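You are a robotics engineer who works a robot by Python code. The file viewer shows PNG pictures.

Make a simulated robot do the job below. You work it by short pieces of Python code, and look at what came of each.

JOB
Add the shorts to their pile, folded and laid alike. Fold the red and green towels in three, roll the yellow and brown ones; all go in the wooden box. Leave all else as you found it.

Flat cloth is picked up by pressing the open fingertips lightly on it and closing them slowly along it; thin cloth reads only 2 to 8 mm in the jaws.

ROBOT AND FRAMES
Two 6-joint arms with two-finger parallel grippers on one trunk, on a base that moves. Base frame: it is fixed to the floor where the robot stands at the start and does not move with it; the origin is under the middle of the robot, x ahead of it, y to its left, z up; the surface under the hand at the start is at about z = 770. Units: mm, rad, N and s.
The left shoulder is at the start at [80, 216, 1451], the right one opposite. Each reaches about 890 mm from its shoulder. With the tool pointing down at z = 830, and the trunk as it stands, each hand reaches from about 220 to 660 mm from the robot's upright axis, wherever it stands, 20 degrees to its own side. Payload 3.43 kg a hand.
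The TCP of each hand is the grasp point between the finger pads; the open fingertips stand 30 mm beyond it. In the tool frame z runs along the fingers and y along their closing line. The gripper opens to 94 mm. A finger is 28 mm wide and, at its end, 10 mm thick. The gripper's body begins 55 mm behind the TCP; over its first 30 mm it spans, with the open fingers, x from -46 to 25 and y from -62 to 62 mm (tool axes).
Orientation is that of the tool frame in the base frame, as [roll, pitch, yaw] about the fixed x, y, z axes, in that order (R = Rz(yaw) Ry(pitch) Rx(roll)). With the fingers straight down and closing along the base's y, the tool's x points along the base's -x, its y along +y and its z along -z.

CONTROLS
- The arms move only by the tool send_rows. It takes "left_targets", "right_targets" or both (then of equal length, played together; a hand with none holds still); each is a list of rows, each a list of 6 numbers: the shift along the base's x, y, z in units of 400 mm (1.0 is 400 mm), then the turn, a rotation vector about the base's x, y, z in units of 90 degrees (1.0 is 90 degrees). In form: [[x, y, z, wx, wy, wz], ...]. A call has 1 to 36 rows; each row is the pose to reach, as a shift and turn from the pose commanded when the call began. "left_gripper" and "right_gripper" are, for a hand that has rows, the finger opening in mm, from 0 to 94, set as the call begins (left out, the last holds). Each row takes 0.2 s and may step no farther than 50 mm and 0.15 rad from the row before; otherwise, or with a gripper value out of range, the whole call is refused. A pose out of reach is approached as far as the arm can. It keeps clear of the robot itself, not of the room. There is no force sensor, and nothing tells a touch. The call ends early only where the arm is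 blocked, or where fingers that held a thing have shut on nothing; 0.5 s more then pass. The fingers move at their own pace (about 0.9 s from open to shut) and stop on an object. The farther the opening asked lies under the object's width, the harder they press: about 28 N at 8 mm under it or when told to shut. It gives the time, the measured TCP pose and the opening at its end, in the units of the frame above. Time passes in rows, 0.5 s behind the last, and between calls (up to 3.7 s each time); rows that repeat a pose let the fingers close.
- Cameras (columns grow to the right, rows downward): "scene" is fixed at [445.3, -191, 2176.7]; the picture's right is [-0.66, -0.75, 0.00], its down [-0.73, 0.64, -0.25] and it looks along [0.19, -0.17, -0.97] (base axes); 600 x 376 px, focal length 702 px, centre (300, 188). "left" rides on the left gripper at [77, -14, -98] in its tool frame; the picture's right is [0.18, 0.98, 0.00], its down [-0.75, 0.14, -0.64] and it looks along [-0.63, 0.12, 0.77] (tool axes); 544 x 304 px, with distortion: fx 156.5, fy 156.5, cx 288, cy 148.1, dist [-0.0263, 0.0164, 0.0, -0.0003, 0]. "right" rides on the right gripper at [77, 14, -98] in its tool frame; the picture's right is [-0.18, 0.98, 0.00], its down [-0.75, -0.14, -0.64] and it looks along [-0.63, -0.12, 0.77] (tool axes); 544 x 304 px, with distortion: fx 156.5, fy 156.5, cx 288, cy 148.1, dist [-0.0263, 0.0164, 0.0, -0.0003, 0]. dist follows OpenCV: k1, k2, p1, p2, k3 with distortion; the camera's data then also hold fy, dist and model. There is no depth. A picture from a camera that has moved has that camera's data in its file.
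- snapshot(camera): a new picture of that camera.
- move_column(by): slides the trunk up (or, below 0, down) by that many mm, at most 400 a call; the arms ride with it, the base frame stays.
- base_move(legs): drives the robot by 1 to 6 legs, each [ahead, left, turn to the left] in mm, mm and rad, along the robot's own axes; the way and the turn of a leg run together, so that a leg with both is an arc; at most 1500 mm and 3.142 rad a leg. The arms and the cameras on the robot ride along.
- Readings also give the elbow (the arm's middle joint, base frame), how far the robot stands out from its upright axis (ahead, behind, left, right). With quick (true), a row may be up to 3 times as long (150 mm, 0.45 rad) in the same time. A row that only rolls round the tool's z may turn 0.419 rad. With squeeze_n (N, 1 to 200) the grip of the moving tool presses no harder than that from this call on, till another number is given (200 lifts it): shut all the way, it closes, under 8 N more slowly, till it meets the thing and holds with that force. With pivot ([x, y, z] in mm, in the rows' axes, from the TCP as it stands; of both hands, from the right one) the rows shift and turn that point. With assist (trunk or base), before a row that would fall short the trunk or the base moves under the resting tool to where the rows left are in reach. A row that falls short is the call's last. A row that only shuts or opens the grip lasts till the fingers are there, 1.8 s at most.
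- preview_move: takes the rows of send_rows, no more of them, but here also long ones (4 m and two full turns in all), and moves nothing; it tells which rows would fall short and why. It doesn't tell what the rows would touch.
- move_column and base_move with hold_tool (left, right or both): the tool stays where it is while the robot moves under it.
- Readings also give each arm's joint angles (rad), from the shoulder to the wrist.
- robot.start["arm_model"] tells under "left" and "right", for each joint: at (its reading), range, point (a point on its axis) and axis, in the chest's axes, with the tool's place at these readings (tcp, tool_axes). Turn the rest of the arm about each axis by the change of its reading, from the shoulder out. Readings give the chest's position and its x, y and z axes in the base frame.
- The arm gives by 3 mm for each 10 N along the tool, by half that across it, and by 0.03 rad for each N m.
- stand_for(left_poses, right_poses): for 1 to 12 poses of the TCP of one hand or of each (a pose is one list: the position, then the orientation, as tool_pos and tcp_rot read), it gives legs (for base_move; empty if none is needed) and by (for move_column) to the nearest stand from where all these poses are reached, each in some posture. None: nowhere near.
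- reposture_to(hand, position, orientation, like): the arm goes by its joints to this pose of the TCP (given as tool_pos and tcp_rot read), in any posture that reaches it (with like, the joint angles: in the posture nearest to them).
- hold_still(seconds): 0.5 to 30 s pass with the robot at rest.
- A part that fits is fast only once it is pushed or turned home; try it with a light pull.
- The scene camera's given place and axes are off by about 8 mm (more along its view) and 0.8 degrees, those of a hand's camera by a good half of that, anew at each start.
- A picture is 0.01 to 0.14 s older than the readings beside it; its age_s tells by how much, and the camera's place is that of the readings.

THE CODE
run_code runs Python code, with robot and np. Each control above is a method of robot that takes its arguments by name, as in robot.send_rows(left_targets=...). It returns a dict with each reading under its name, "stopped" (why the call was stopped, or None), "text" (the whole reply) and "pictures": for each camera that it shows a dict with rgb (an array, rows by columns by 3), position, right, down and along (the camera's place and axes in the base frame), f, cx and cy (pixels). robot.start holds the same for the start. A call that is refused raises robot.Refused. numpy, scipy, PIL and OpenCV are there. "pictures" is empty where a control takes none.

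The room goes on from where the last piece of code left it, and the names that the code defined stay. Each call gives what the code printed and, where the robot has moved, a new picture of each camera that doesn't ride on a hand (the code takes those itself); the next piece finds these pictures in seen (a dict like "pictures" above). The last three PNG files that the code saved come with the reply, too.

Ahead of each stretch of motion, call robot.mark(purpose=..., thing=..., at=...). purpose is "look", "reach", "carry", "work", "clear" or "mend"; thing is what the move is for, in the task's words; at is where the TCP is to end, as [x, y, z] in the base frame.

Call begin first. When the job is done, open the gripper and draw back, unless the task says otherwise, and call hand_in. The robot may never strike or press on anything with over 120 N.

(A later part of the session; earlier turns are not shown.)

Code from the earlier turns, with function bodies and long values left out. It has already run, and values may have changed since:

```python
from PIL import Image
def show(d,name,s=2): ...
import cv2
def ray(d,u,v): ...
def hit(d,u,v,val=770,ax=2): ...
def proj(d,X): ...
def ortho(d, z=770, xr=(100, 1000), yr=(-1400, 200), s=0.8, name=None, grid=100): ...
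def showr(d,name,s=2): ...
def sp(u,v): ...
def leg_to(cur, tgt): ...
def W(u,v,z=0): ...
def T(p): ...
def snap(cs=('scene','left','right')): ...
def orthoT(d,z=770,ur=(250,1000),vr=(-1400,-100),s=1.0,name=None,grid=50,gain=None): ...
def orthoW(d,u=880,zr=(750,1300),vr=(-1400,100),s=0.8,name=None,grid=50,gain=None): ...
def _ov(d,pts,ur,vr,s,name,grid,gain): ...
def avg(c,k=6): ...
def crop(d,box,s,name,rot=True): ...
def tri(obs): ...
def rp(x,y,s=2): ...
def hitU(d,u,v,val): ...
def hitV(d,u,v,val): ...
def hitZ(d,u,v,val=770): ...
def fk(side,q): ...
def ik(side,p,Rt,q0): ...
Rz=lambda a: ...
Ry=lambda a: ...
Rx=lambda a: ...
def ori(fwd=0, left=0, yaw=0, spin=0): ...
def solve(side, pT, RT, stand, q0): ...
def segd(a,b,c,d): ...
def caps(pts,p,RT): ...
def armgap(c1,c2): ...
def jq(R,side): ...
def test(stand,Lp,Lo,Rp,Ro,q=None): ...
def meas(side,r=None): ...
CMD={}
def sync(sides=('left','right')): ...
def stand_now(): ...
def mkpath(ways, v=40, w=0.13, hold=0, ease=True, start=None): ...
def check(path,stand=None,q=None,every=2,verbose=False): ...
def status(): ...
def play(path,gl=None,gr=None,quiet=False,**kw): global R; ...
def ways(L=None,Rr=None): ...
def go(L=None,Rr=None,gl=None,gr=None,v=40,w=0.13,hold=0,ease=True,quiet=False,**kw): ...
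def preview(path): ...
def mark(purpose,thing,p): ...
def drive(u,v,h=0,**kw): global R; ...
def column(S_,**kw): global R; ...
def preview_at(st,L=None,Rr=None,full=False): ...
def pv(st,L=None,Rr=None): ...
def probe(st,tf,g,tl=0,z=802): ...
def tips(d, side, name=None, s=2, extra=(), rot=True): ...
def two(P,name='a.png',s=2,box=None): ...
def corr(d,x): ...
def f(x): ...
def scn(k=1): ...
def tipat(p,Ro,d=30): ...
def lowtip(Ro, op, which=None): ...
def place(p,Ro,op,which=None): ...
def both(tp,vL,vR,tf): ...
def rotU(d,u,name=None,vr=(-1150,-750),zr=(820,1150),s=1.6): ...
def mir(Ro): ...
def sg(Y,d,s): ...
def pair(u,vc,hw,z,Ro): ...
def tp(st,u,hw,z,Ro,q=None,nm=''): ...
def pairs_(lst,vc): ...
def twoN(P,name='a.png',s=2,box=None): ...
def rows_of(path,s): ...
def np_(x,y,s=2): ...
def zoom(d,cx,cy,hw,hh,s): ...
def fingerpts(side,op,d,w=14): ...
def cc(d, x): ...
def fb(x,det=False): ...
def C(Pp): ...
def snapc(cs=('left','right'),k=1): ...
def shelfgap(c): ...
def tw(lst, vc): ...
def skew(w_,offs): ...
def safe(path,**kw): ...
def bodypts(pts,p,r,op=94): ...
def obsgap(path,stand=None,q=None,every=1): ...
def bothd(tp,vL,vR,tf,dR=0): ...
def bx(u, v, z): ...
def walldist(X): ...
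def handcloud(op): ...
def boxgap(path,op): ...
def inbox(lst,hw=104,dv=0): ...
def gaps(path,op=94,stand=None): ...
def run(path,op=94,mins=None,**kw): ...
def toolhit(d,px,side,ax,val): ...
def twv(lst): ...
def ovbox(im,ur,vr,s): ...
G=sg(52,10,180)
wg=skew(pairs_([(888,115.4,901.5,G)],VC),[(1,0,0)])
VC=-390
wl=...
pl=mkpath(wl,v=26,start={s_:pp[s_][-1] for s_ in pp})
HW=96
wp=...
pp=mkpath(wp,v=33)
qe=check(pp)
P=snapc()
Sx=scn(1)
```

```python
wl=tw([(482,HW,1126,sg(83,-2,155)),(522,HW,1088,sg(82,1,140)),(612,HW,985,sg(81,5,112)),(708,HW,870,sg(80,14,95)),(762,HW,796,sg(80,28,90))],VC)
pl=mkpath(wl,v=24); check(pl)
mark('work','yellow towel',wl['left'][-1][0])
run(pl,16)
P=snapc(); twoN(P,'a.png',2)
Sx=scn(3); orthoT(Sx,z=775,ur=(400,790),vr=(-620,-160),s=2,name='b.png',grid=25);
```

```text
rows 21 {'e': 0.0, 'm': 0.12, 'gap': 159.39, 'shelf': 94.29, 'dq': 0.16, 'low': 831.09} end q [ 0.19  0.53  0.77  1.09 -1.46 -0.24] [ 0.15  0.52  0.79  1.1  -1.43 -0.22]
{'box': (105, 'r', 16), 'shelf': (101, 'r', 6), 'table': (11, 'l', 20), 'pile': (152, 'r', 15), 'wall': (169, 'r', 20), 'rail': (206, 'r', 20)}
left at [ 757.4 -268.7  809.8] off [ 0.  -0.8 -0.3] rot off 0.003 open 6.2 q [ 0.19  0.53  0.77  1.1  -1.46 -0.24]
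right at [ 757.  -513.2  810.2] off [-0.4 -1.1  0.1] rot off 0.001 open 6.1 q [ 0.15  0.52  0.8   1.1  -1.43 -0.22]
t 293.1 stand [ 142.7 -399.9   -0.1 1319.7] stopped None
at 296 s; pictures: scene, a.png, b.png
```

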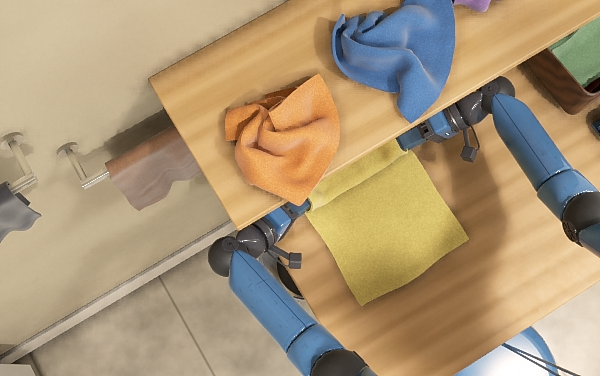

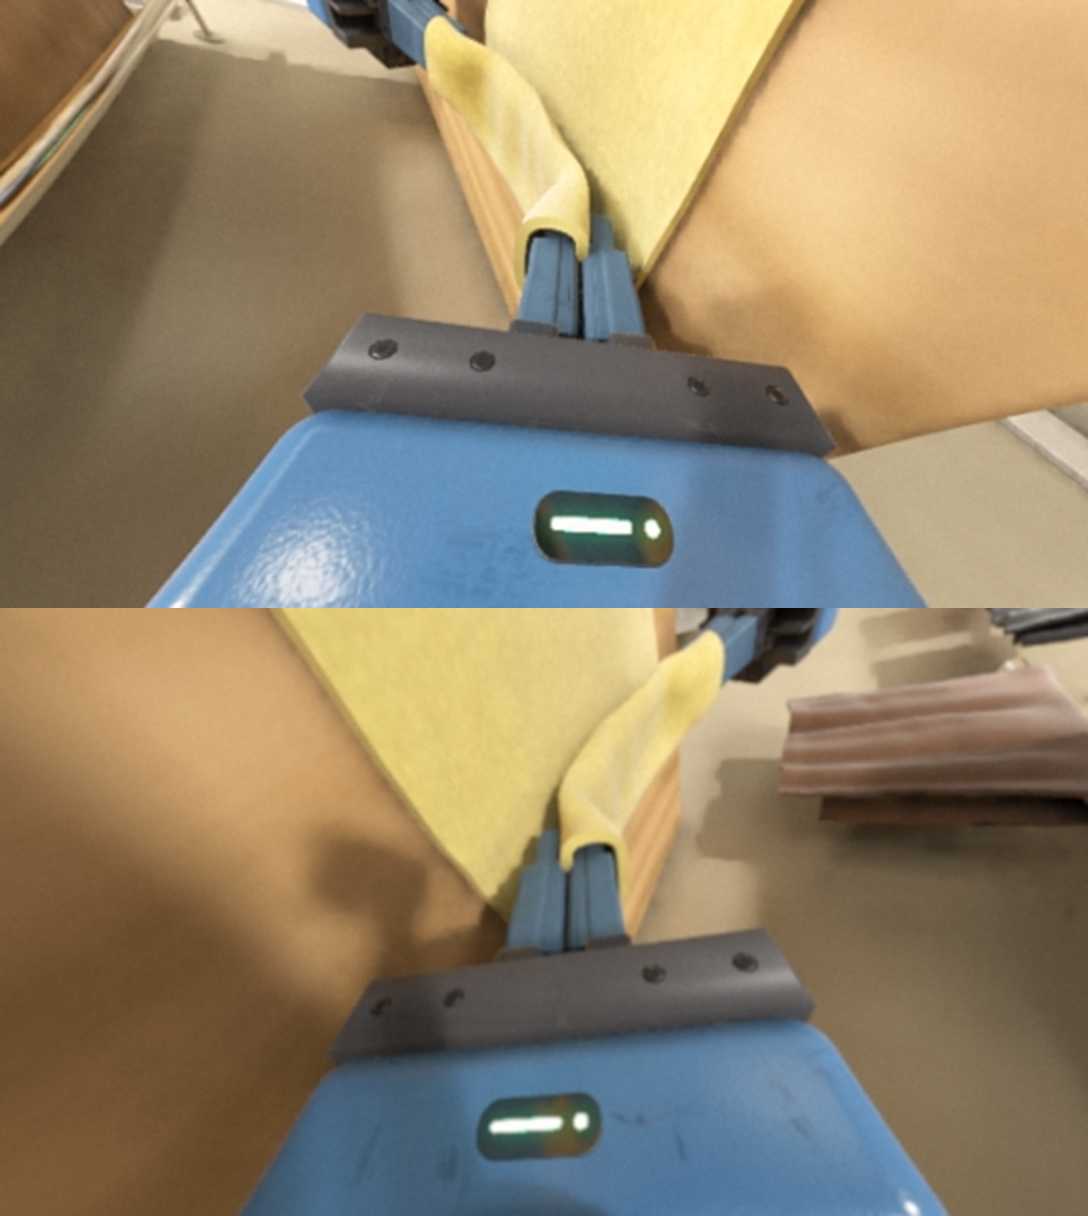

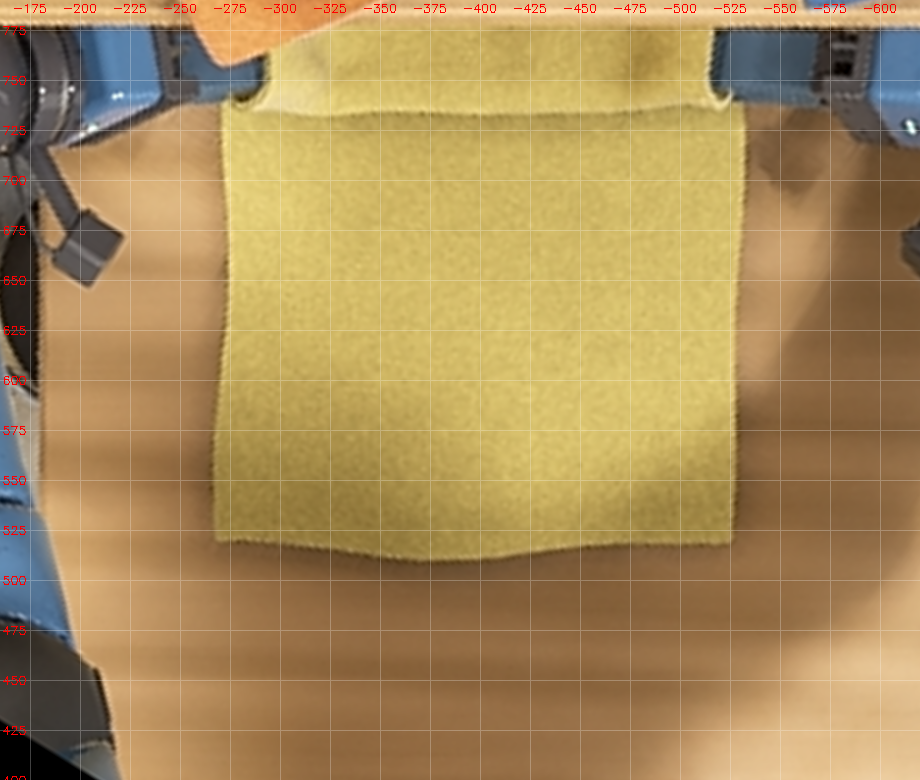

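```python
P=snapc(k=5)
ims_=[]
for s_,bx_ in(('left',(250,85,330,175)),('right',(245,85,325,175))):
    im_=np.array(crop(P[s_],bx_,10,None,rot=False)).copy()
    p_,r_=meas(s_)
    for z_ in(30,20,10,0,-10):
        X_=np.array([W(*(p_+r_@np.array([14,y_,z_]))) for y_ in(-13,13)])
        uu,vv=proj(P[s_],X_); q_=[(int((a+0.5-bx_[0])*10),int((b+0.5-bx_[1])*10)) for a,b in zip(uu,vv)]
        cv2.line(im_,q_[0],q_[1],(255,0,0),1); cv2.putText(im_,str(30-z_),q_[1],0,0.6,(255,0,0),1)
    ims_.append(im_)
Image.fromarray(np.hstack(ims_)).save('a.png')
```

```text
at 296 s; pictures: a.png
```

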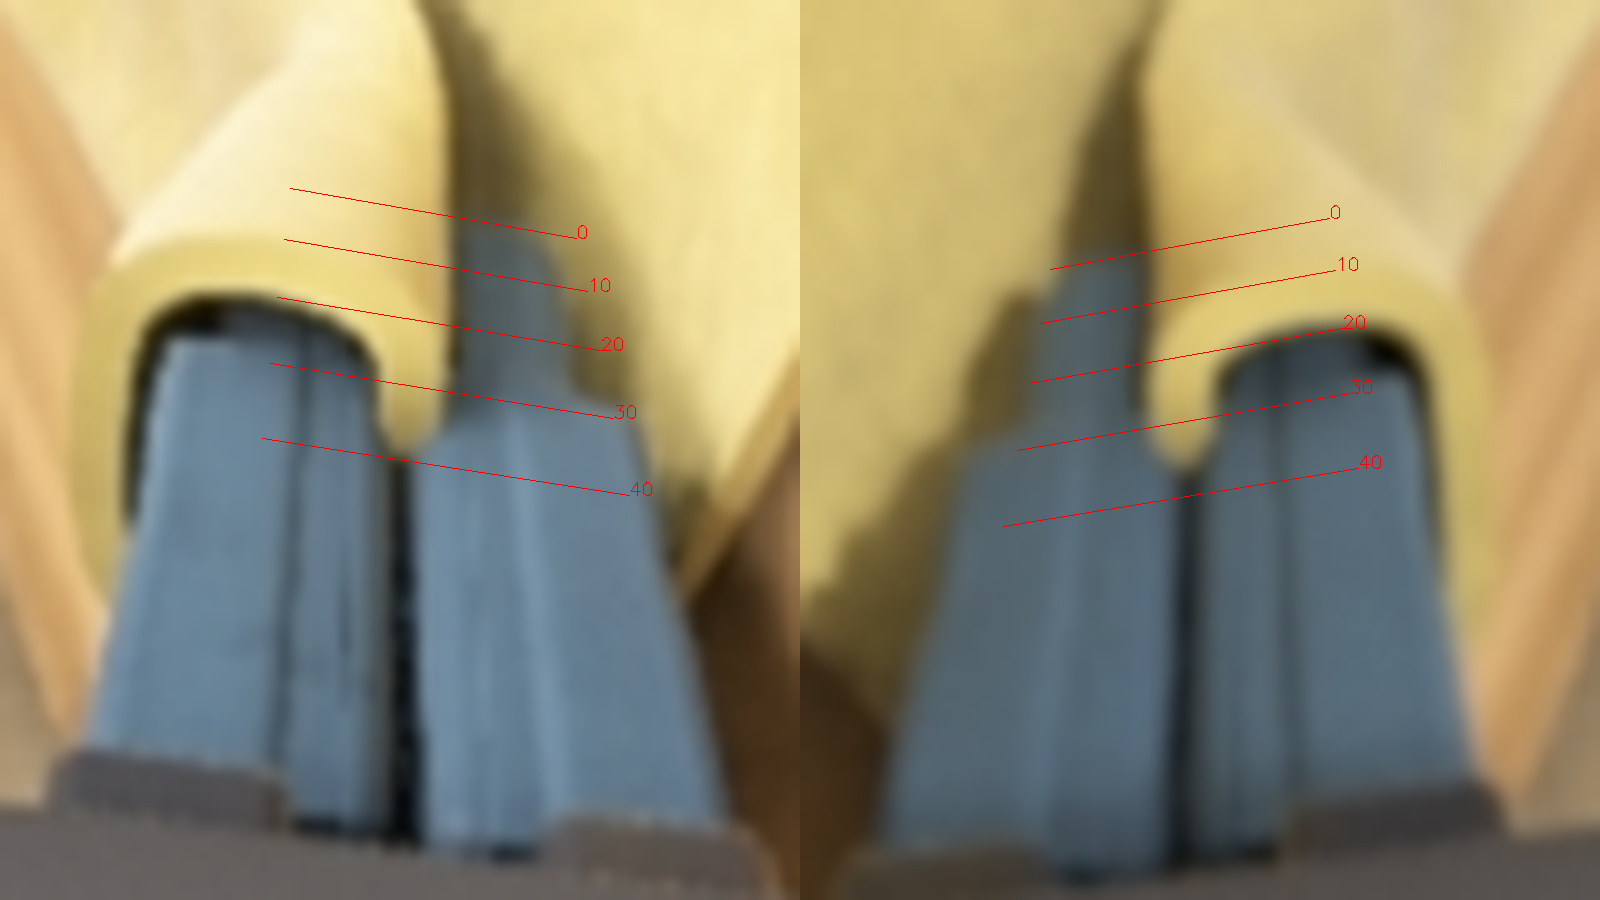

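```python
for s_,d_ in(('left',21),('right',18)):
    p_,r_=CMD[s_]; tgt=(p_-r_[:,2]*d_+[0,0,-3],r_)
    mark('work','yellow towel',tgt[0])
    g_='gl' if s_=='left' else 'gr'
    path={s_:[(p_+[0,0,-2],r_),(p_+[0,0,-3],r_)]+[(p_+[0,0,-3]-r_[:,2]*d_*k_,r_) for k_ in(.3,.7,1)]}
    safe(path,**{g_:13},quiet=True)
    play({s_:[tgt]*2},**{g_:0})
P=snapc(k=2); twoN(P,'a.png',4,box=(150,20,400,180))
```

```text
left at [ 755.2 -251.   816.6] off [ 1.  -1.3 -0.3] rot off 0.004 open 2.9 q [ 0.22  0.52  0.8   1.09 -1.5  -0.23]
right at [ 757.  -513.2  810.2] off [-0.4 -1.1  0.1] rot off 0.001 open 6.1 q [ 0.15  0.52  0.8   1.1  -1.43 -0.22]
t 298.7 stand [ 142.7 -399.9   -0.1 1319.7] stopped None
left at [ 755.1 -251.   816.6] off [ 0.9 -1.4 -0.3] rot off 0.004 open 2.9 q [ 0.22  0.52  0.8   1.09 -1.5  -0.23]
right at [ 754.6 -529.5  815.3] off [ 0.  -1.8 -0.2] rot off 0.003 open 2.9 q [ 0.18  0.51  0.83  1.09 -1.47 -0.21]
t 301.6 stand [ 142.7 -399.9   -0.1 1319.7] stopped None
at 302 s; pictures: scene, a.png
```

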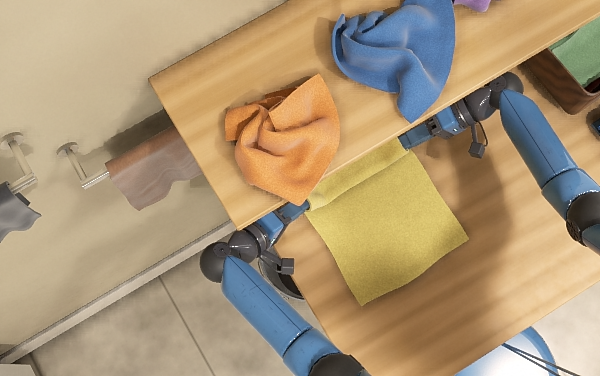

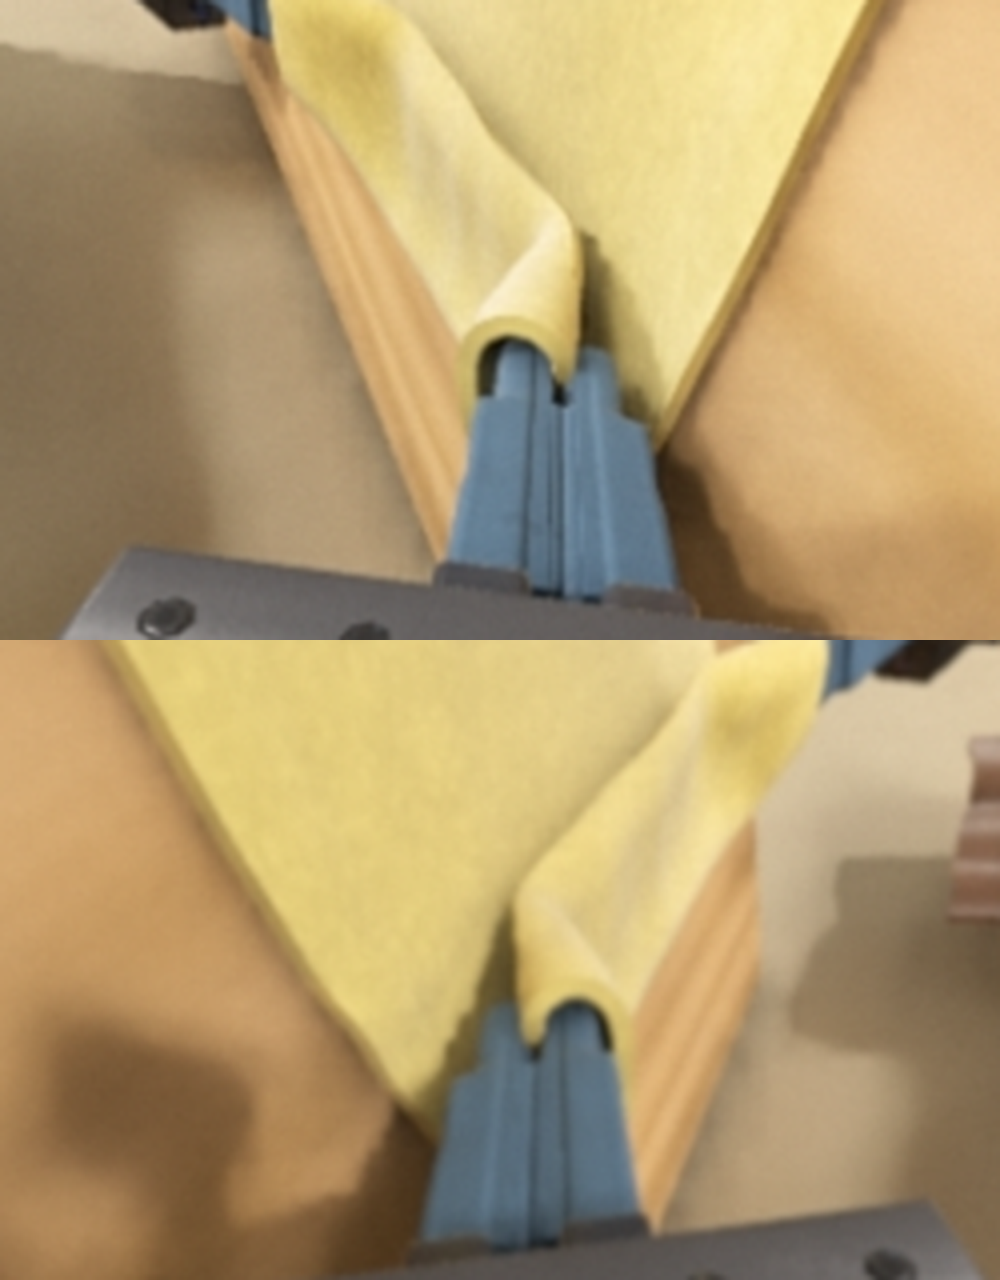

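```python
print([(s_,tipat(CMD[s_][0],CMD[s_][1],-30).round(1)) for s_ in CMD])
VC=-389.5
wl=tw([(774,113.5,793,sg(78,31,90)),(790,113.5,788,sg(76,33,92))],VC)
pl=mkpath(wl,v=12); check(pl)
mark('work','yellow towel',wl['left'][-1][0])
run(pl,13)
P=snapc(k=2); twoN(P,'a.png',4,box=(150,0,400,180))
Sx=scn(3); orthoT(Sx,z=775,ur=(480,790),vr=(-620,-160),s=2,name='b.png',grid=25);
```

```text
[('left', array([ 758.8, -275.7,  802.9])), ('right', array([ 759.2, -501.7,  801.5]))]
rows 5 {'e': 0.0, 'm': 0.53, 'gap': 193.28, 'shelf': 141.4, 'dq': 0.04, 'low': 833.98} end q [ 0.19  0.6   0.68  1.02 -1.37 -0.18] [ 0.15  0.58  0.71  1.03 -1.34 -0.15]
{'box': (103, 'r', 0), 'shelf': (186, 'r', 4), 'table': (11, 'r', 4), 'pile': (174, 'r', 0), 'wall': (141, 'r', 4), 'rail': (188, 'r', 4)}
left at [ 784.3 -253.   804.8] off [ 0.4 -1.4  0.5] rot off 0.006 open 2.9 q [ 0.19  0.6   0.69  1.03 -1.37 -0.18]
right at [ 784.3 -529.   804. ] off [ 0.4 -1.6 -0.3] rot off 0.006 open 2.9 q [ 0.15  0.59  0.7   1.03 -1.35 -0.16]
t 303.0 stand [ 142.6 -400.    -0.1 1319.7] stopped None
at 303 s; pictures: scene, a.png, b.png
```

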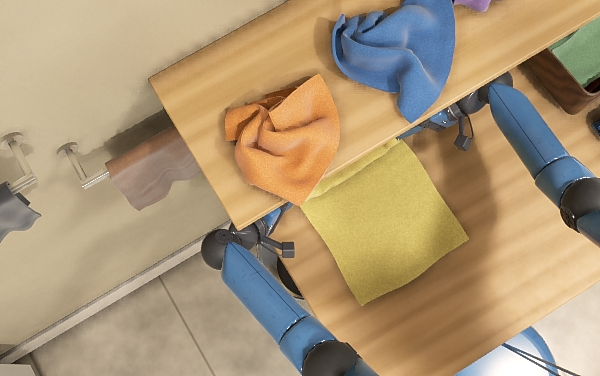

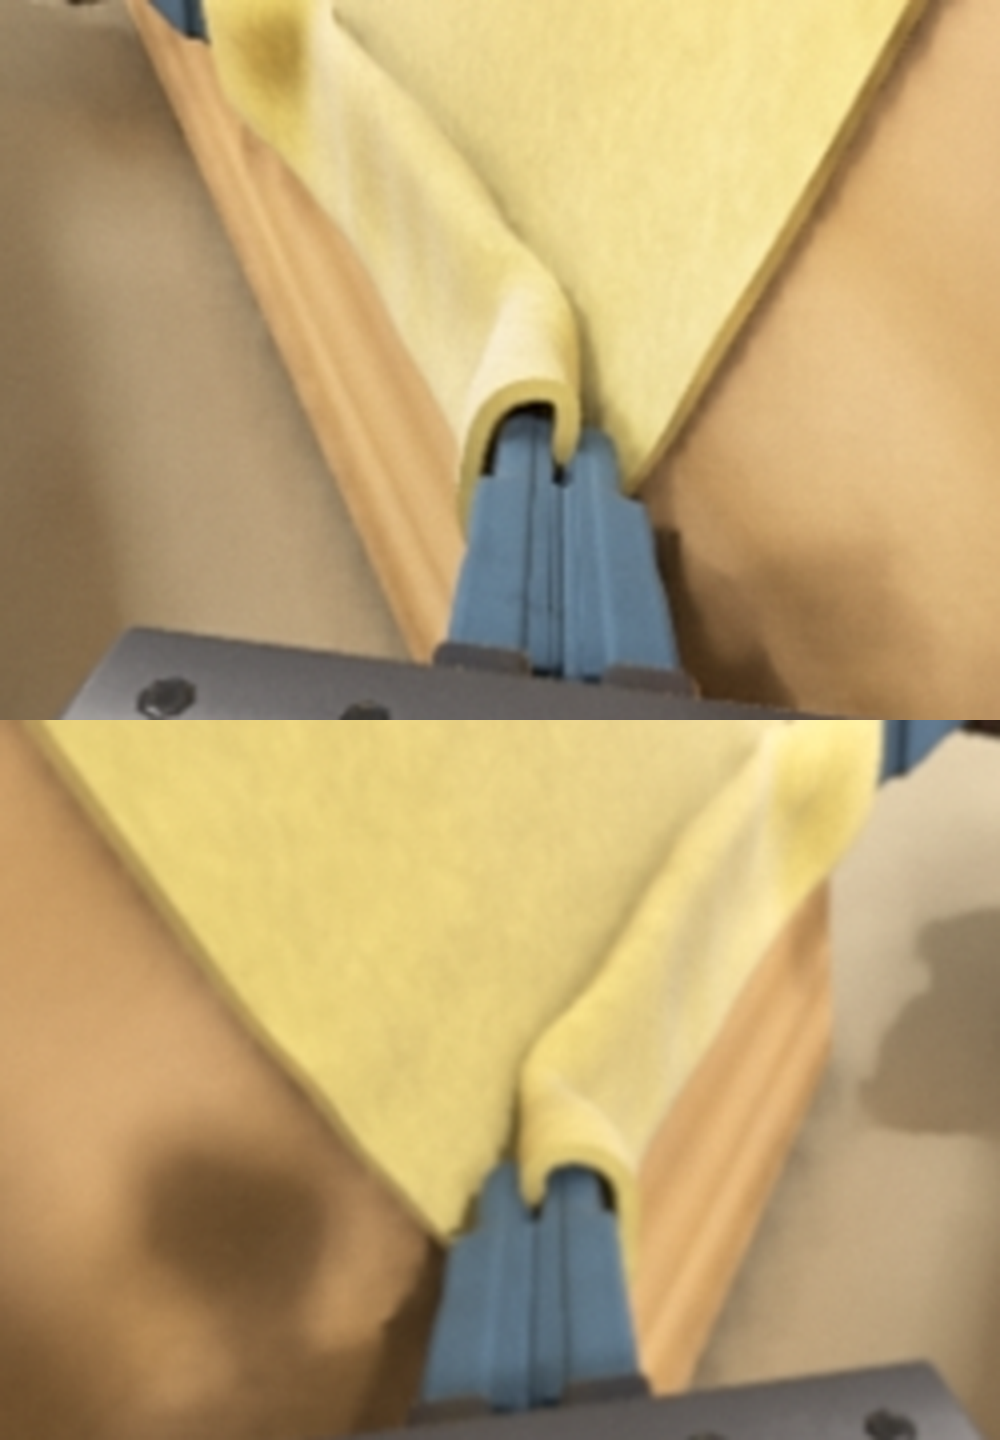

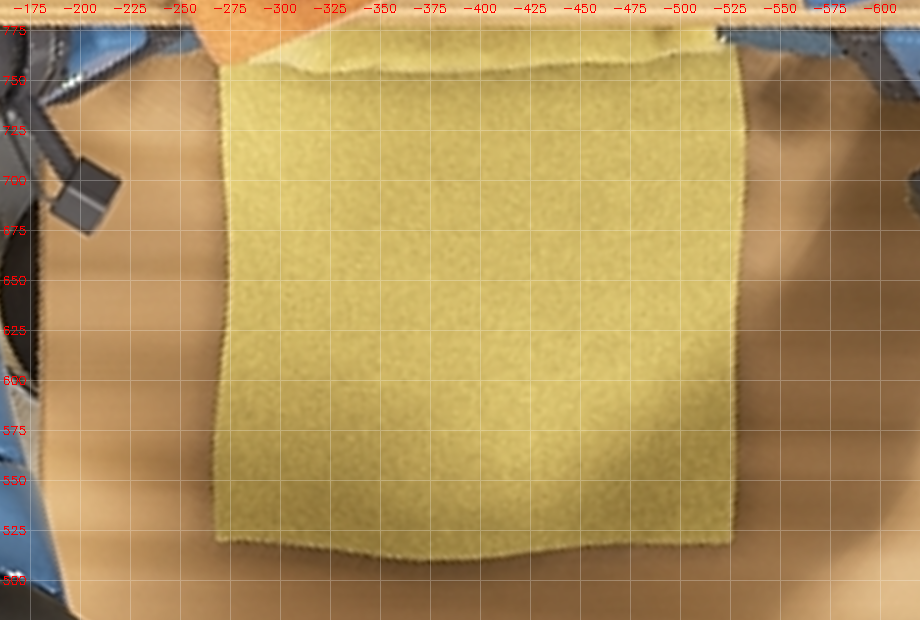

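```python
path={}
for s_ in('left','right'):
    p_,r_=CMD[s_]; path[s_]=[(p_+[0,0,1],r_),(p_+[0,0,2],r_)]+[(p_+[0,0,2]-r_[:,2]*d_,r_) for d_ in(6,14,24,34)]
mark('clear','yellow towel',path['left'][-1][0])
safe(path,gl=13,gr=13,squeeze_n=200,quiet=True)
VC=-400
o_=ori(fwd=10)
w1=tw([(778,140,842,sg(76,52,84)),(776,105,846,sg(62,72,66))],-395); w2=pairs_([(775,72,862,o_)],VC)
path=mkpath({s_:w1[s_]+w2[s_] for s_ in w1},v=30,w=0.14); check(path)
mark('reach','yellow towel',w2['left'][-1][0])
run(path,54,gl=54,gr=54)
P=snapc(k=2); two(P,'a.png',2)
Sx=scn(2); orthoT(Sx,z=775,ur=(480,790),vr=(-620,-160),s=2,name='b.png',grid=25);
```

```text
rows 9 {'e': 0.0, 'm': 0.35, 'gap': -2.0, 'shelf': 28.59, 'dq': 0.14, 'low': 870.61} end q [-0.27  0.54  1.26 -0.05 -1.63  0.26] [-0.27  0.54  1.25 -0.05 -1.63  0.26]
{'box': (111, 'r', 0), 'shelf': (31, 'r', 6), 'table': (49, 'r', 0), 'pile': (194, 'r', 0), 'wall': (148, 'l', 0), 'rail': (108, 'r', 5)}
left at [ 775.8 -329.6  861.9] off [ 0.8 -1.6 -0.1] rot off 0.002 open 54.2 q [-0.27  0.54  1.25 -0.05 -1.63  0.27]
right at [ 775.2 -473.   861.6] off [ 0.2 -1.  -0.4] rot off 0.006 open 53.6 q [-0.27  0.55  1.25 -0.05 -1.63  0.26]
t 307.0 stand [ 142.8 -400.1   -0.1 1319.7] stopped None
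at 307 s; pictures: scene, a.png, b.png
```

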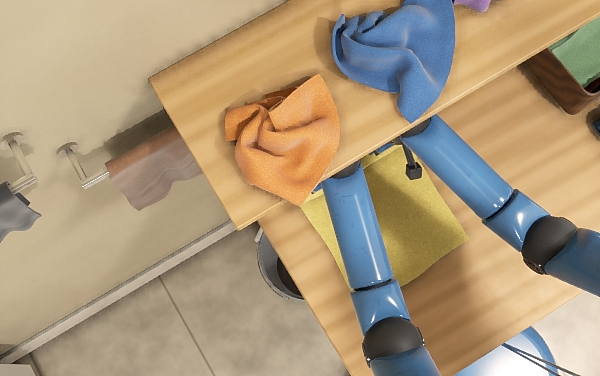

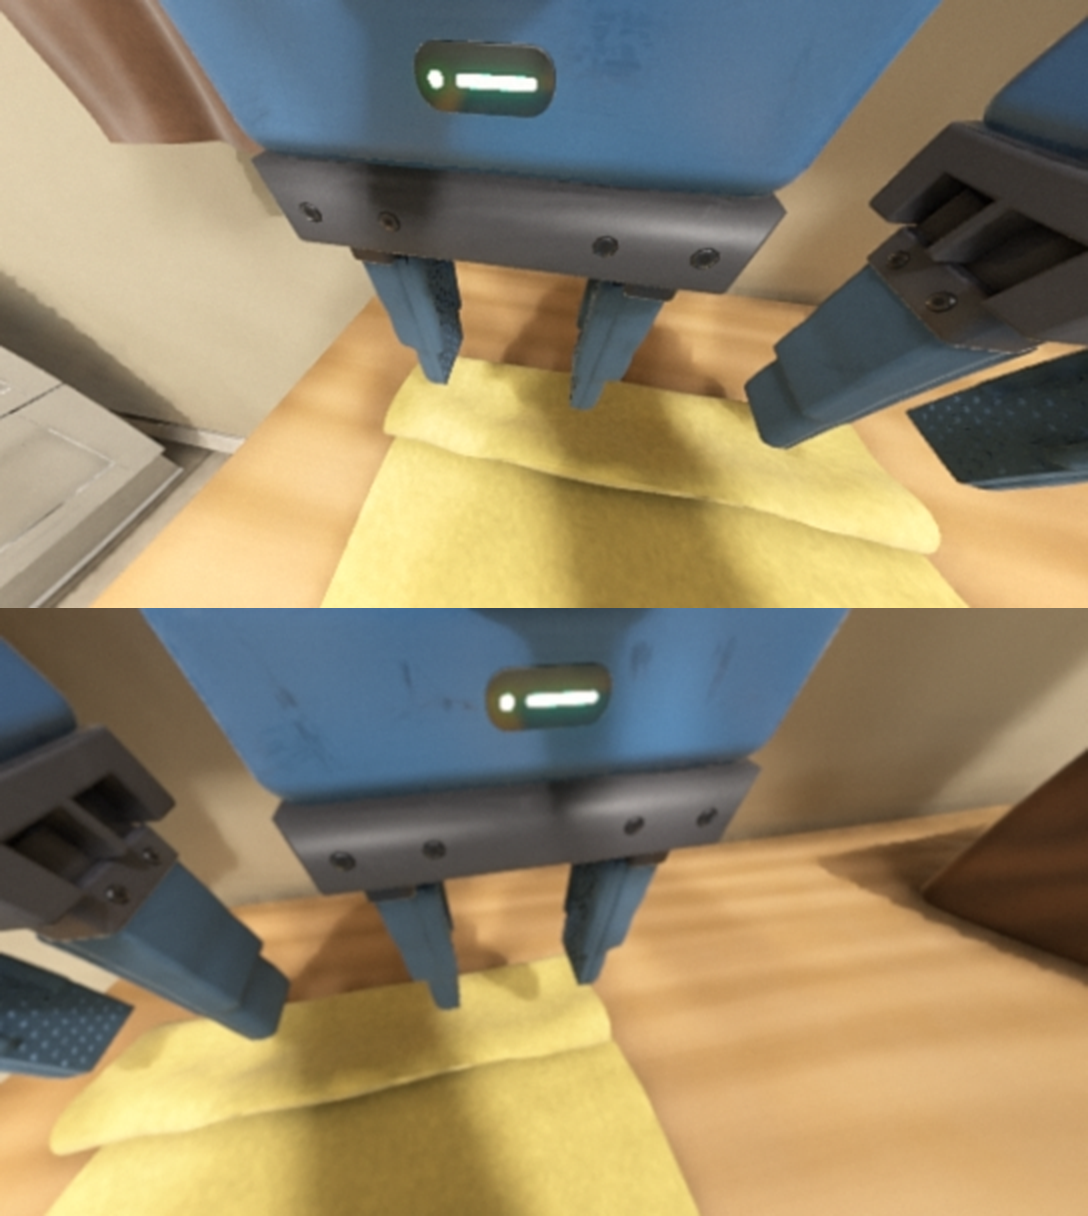

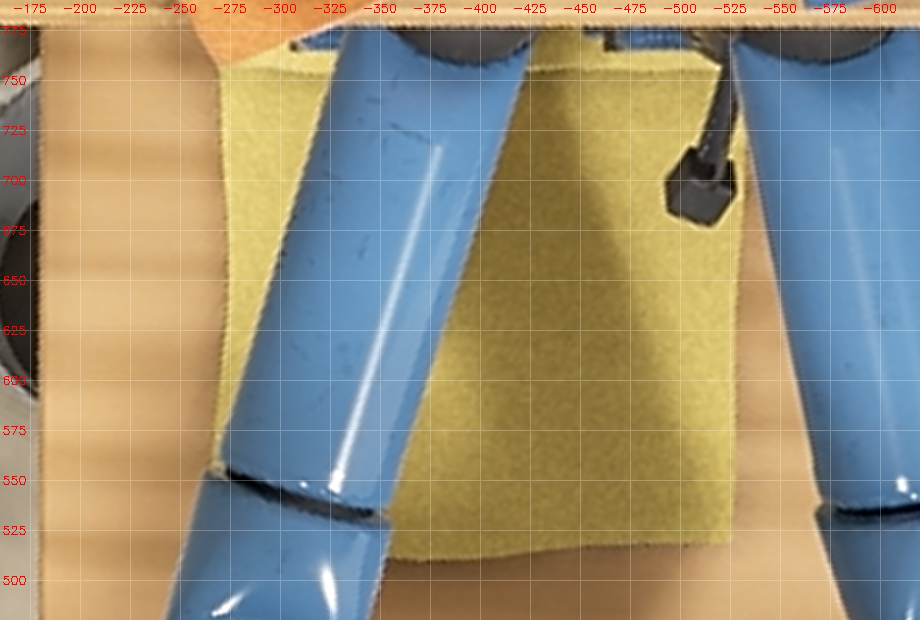

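```python
P=snapc(k=5)
def duo(P,z,ur,vr,s=3,grid=20,name='a.png'):
    Image.fromarray(np.vstack([orthoT(P[k_],z=z,ur=ur,vr=vr,s=s,grid=grid) for k_ in('left','right')])).save(name)
duo(P,785,(720,860),(-560,-240),s=4)
two(P,'b.png',3,box=(10,150,490,304))
```

```text
at 307 s; pictures: a.png, b.png
```

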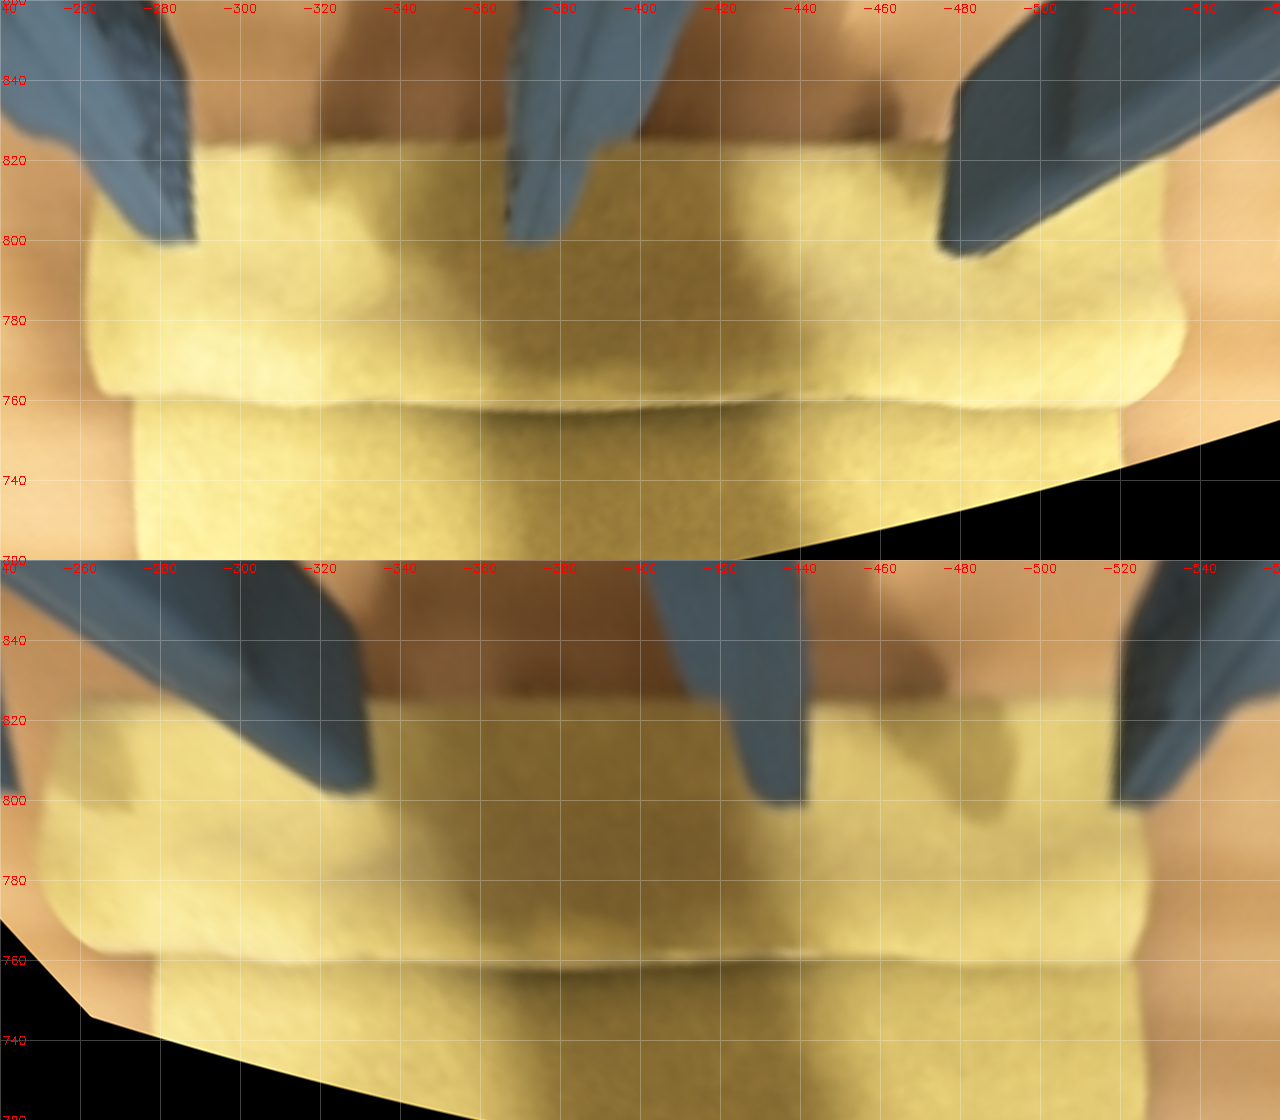

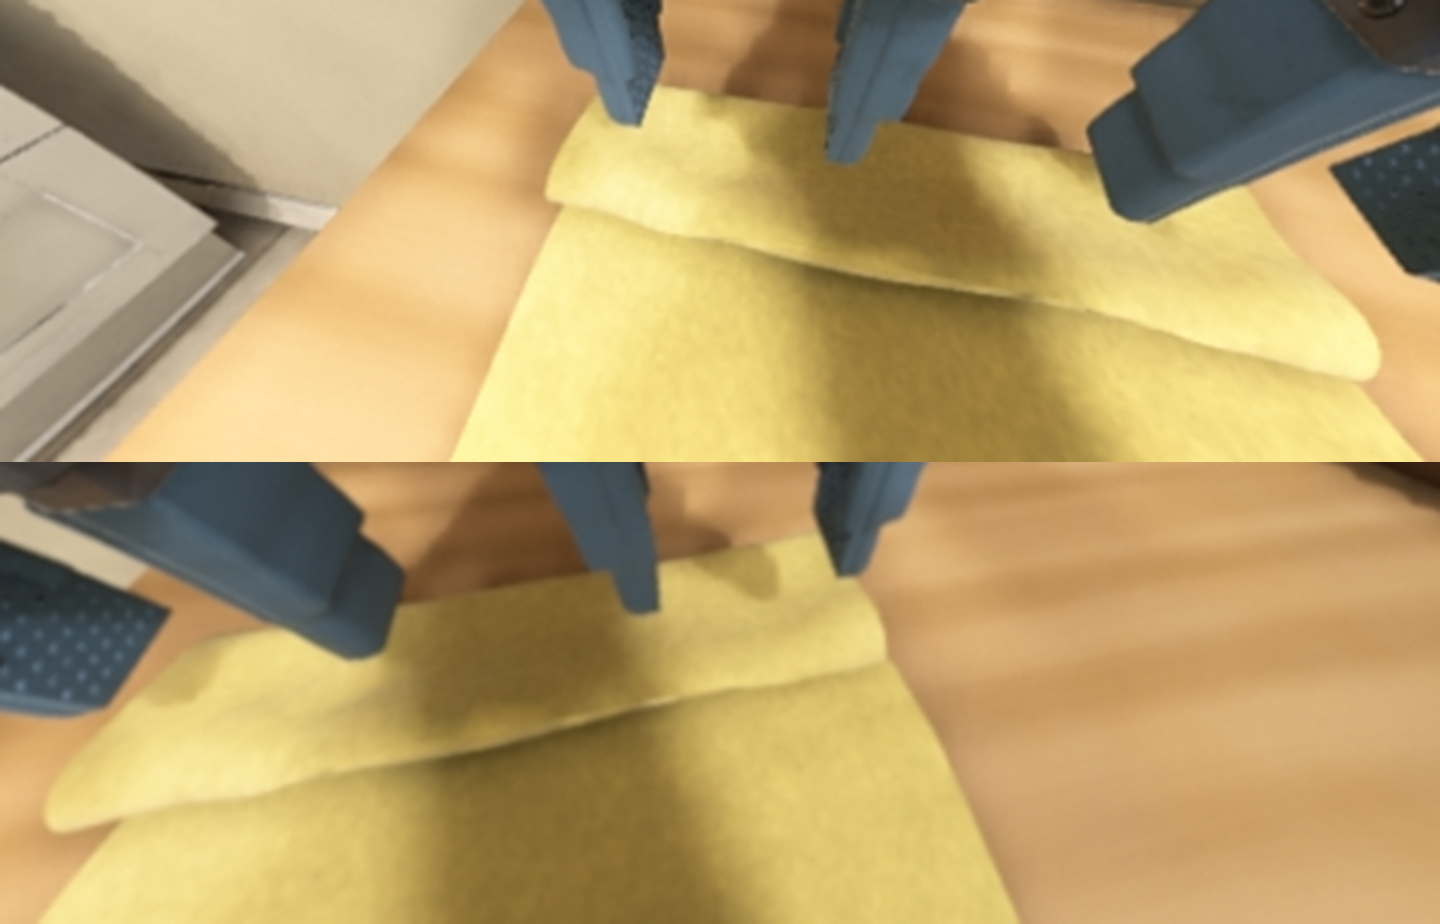

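```python
VC=-399
def fing(lst,vc=None,hw=72,sk=0):
    # rows: (tip u, tip z, forward tilt)
    vc=VC if vc is None else vc
    return ways([(tipat((u+sk/2,vc+hw,z),ori(fwd=t)),ori(fwd=t)) for u,z,t in lst],[(tipat((u-sk/2,vc-hw,z),ori(fwd=t)),ori(fwd=t)) for u,z,t in lst])
w_=fing([(812,808,6),(814,789,5),(800,787,4),(750,788,2)])
path=mkpath(w_,v=16); check(path)
mark('work','yellow towel',w_['left'][-1][0])
run(path,54)
P=snapc(k=3); duo(P,785,(480,860),(-560,-240),s=2); two(P,'b.png',3,box=(10,150,490,304))
Sx=scn(2); orthoT(Sx,z=775,ur=(480,790),vr=(-620,-160),s=2,name='c.png',grid=25);
```

```text
rows 10 {'e': 0.0, 'm': 0.37, 'gap': -2.0, 'shelf': 38.54, 'dq': 0.13, 'low': 884.34} end q [-0.27  0.54  1.13 -0.01 -1.64  0.27] [-0.27  0.55  1.12 -0.01 -1.63  0.27]
{'box': (311, 'r', 4), 'shelf': (41, 'r', 0), 'table': (100, 'l', 5), 'pile': (362, 'r', 9), 'wall': (117, 'r', 3), 'rail': (75, 'r', 3)}
left at [ 749.5 -328.1  817.9] off [ 0.6 -1.1 -0.1] rot off 0.007 open 54.2 q [-0.27  0.54  1.13 -0.01 -1.63  0.27]
right at [ 748.5 -472.3  818. ] off [-0.4 -1.3  0. ] rot off 0.004 open 53.6 q [-0.27  0.54  1.13 -0.01 -1.64  0.27]
t 309.4 stand [ 142.7 -399.9   -0.1 1319.7] stopped None
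at 309 s; pictures: scene, a.png, b.png, c.png
```

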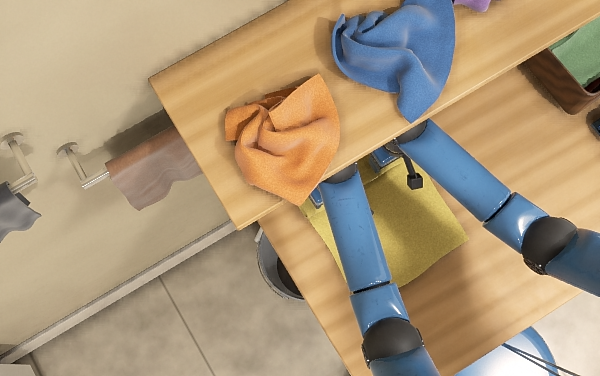

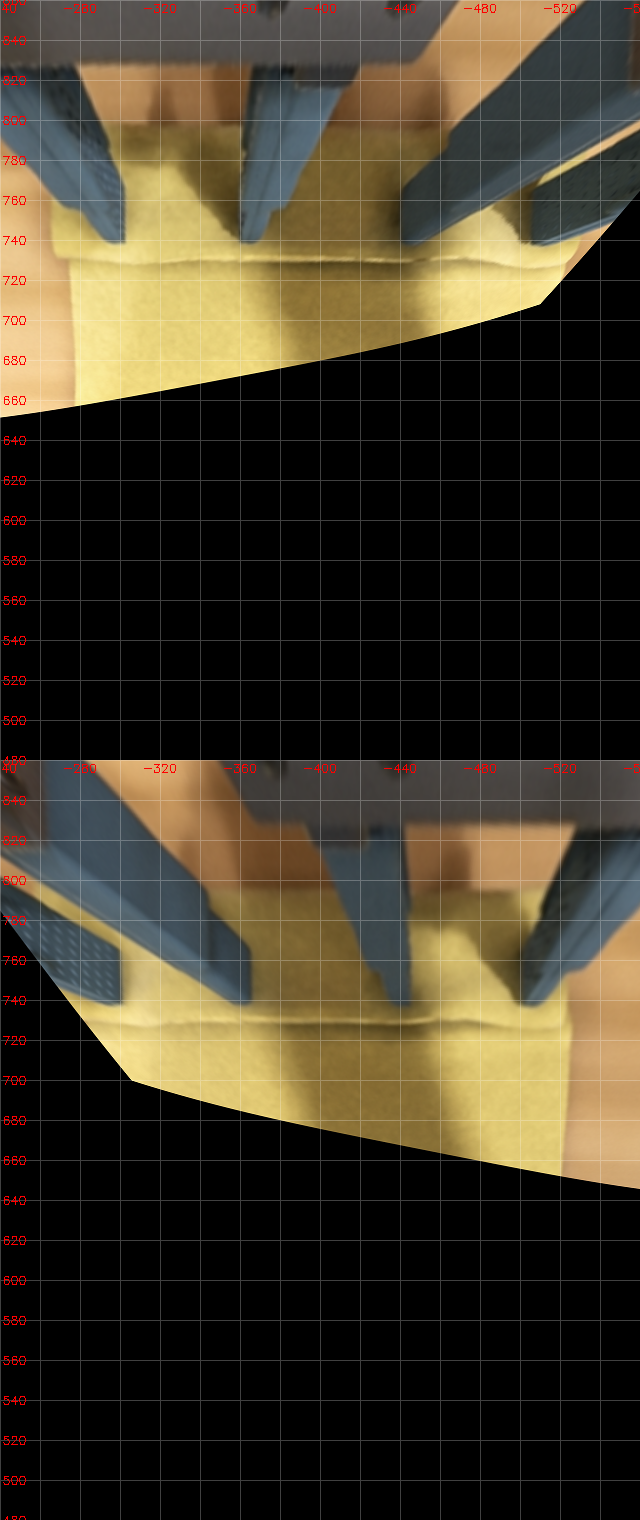

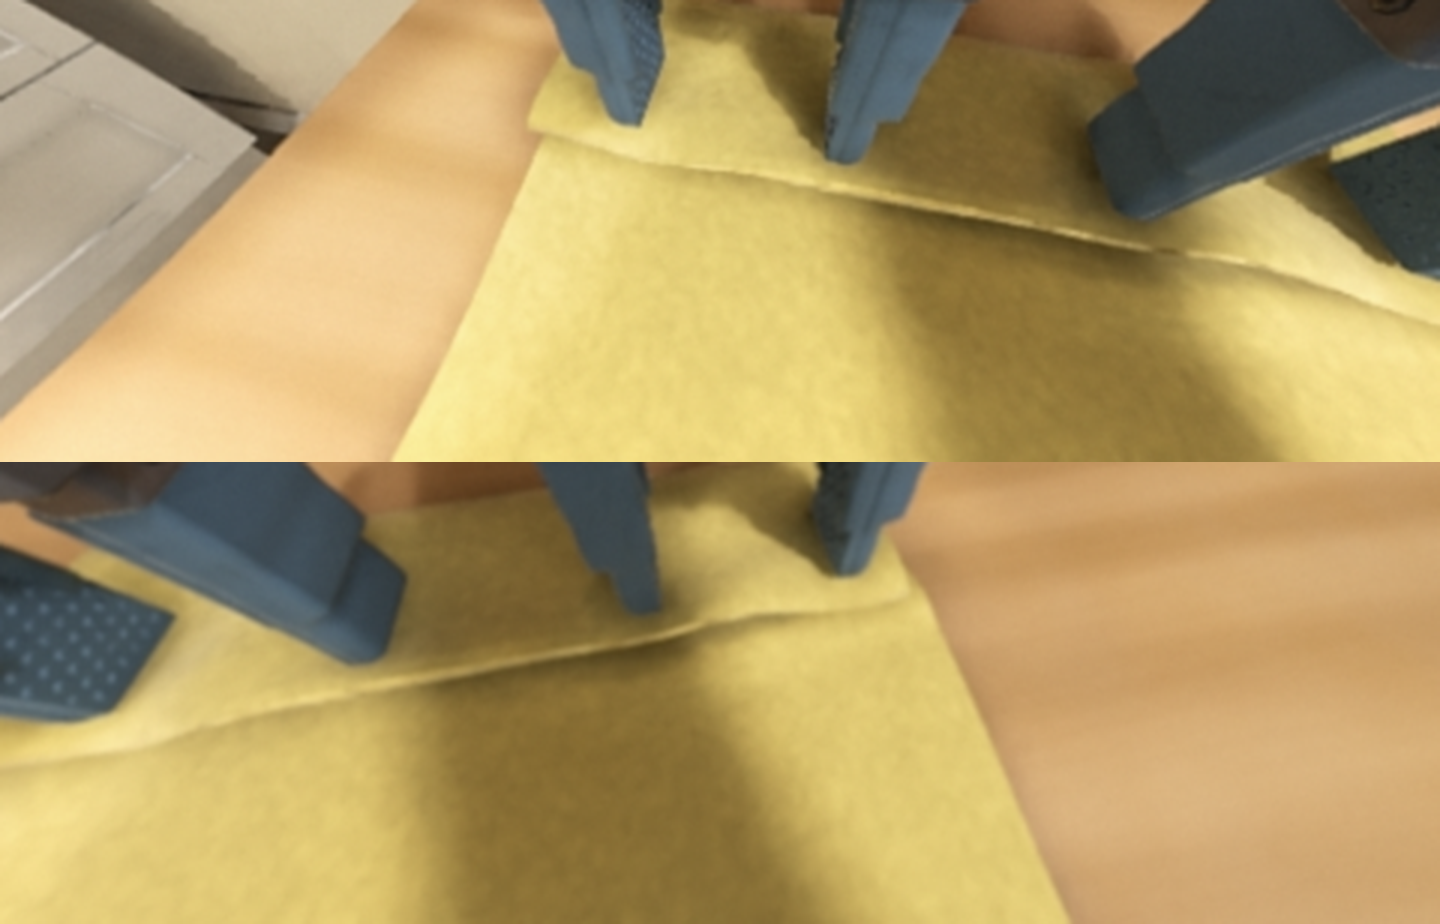

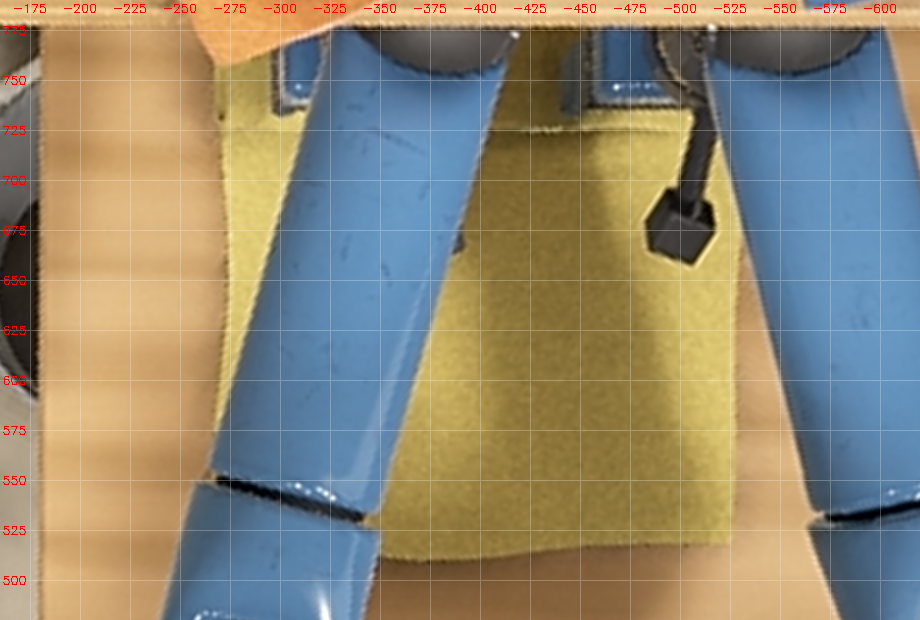

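```python
w_=fing([(716,788,1),(712,800,1),(738,816,1),(768,808,2),(770,792,2),(756,790,2),(672,791,0),(668,803,0),(692,821,0),(722,822,0)])
path=mkpath(w_,v=18); check(path)
mark('work','yellow towel',w_['left'][-1][0])
run(path,54)
P=snapc(k=3); duo(P,790,(620,780),(-560,-240),s=3.5); two(P,'b.png',3,box=(10,150,490,304))
Sx=scn(2); orthoT(Sx,z=775,ur=(480,790),vr=(-620,-160),s=2,name='c.png',grid=25);
```

```text
rows 18 {'e': 0.0, 'm': 0.14, 'gap': -2.0, 'shelf': 43.0, 'dq': 0.09, 'low': 888.64} end q [-0.28  0.49  1.33  0.   -1.81  0.28] [-0.28  0.49  1.32  0.   -1.81  0.28]
{'box': (313, 'r', 6), 'shelf': (45, 'l', 15), 'table': (102, 'l', 0), 'pile': (346, 'r', 12), 'wall': (156, 'r', 6), 'rail': (100, 'l', 6)}
left at [ 722.5 -327.8  852. ] off [ 0.5 -0.8  0. ] rot off 0.005 open 54.2 q [-0.28  0.49  1.32  0.   -1.82  0.28]
right at [ 721.9 -472.7  851.5] off [-0.1 -1.7 -0.5] rot off 0.005 open 53.6 q [-0.28  0.49  1.32  0.   -1.81  0.28]
t 313.5 stand [ 142.8 -399.9   -0.1 1319.7] stopped None
at 313 s; pictures: scene, a.png, b.png, c.png
```

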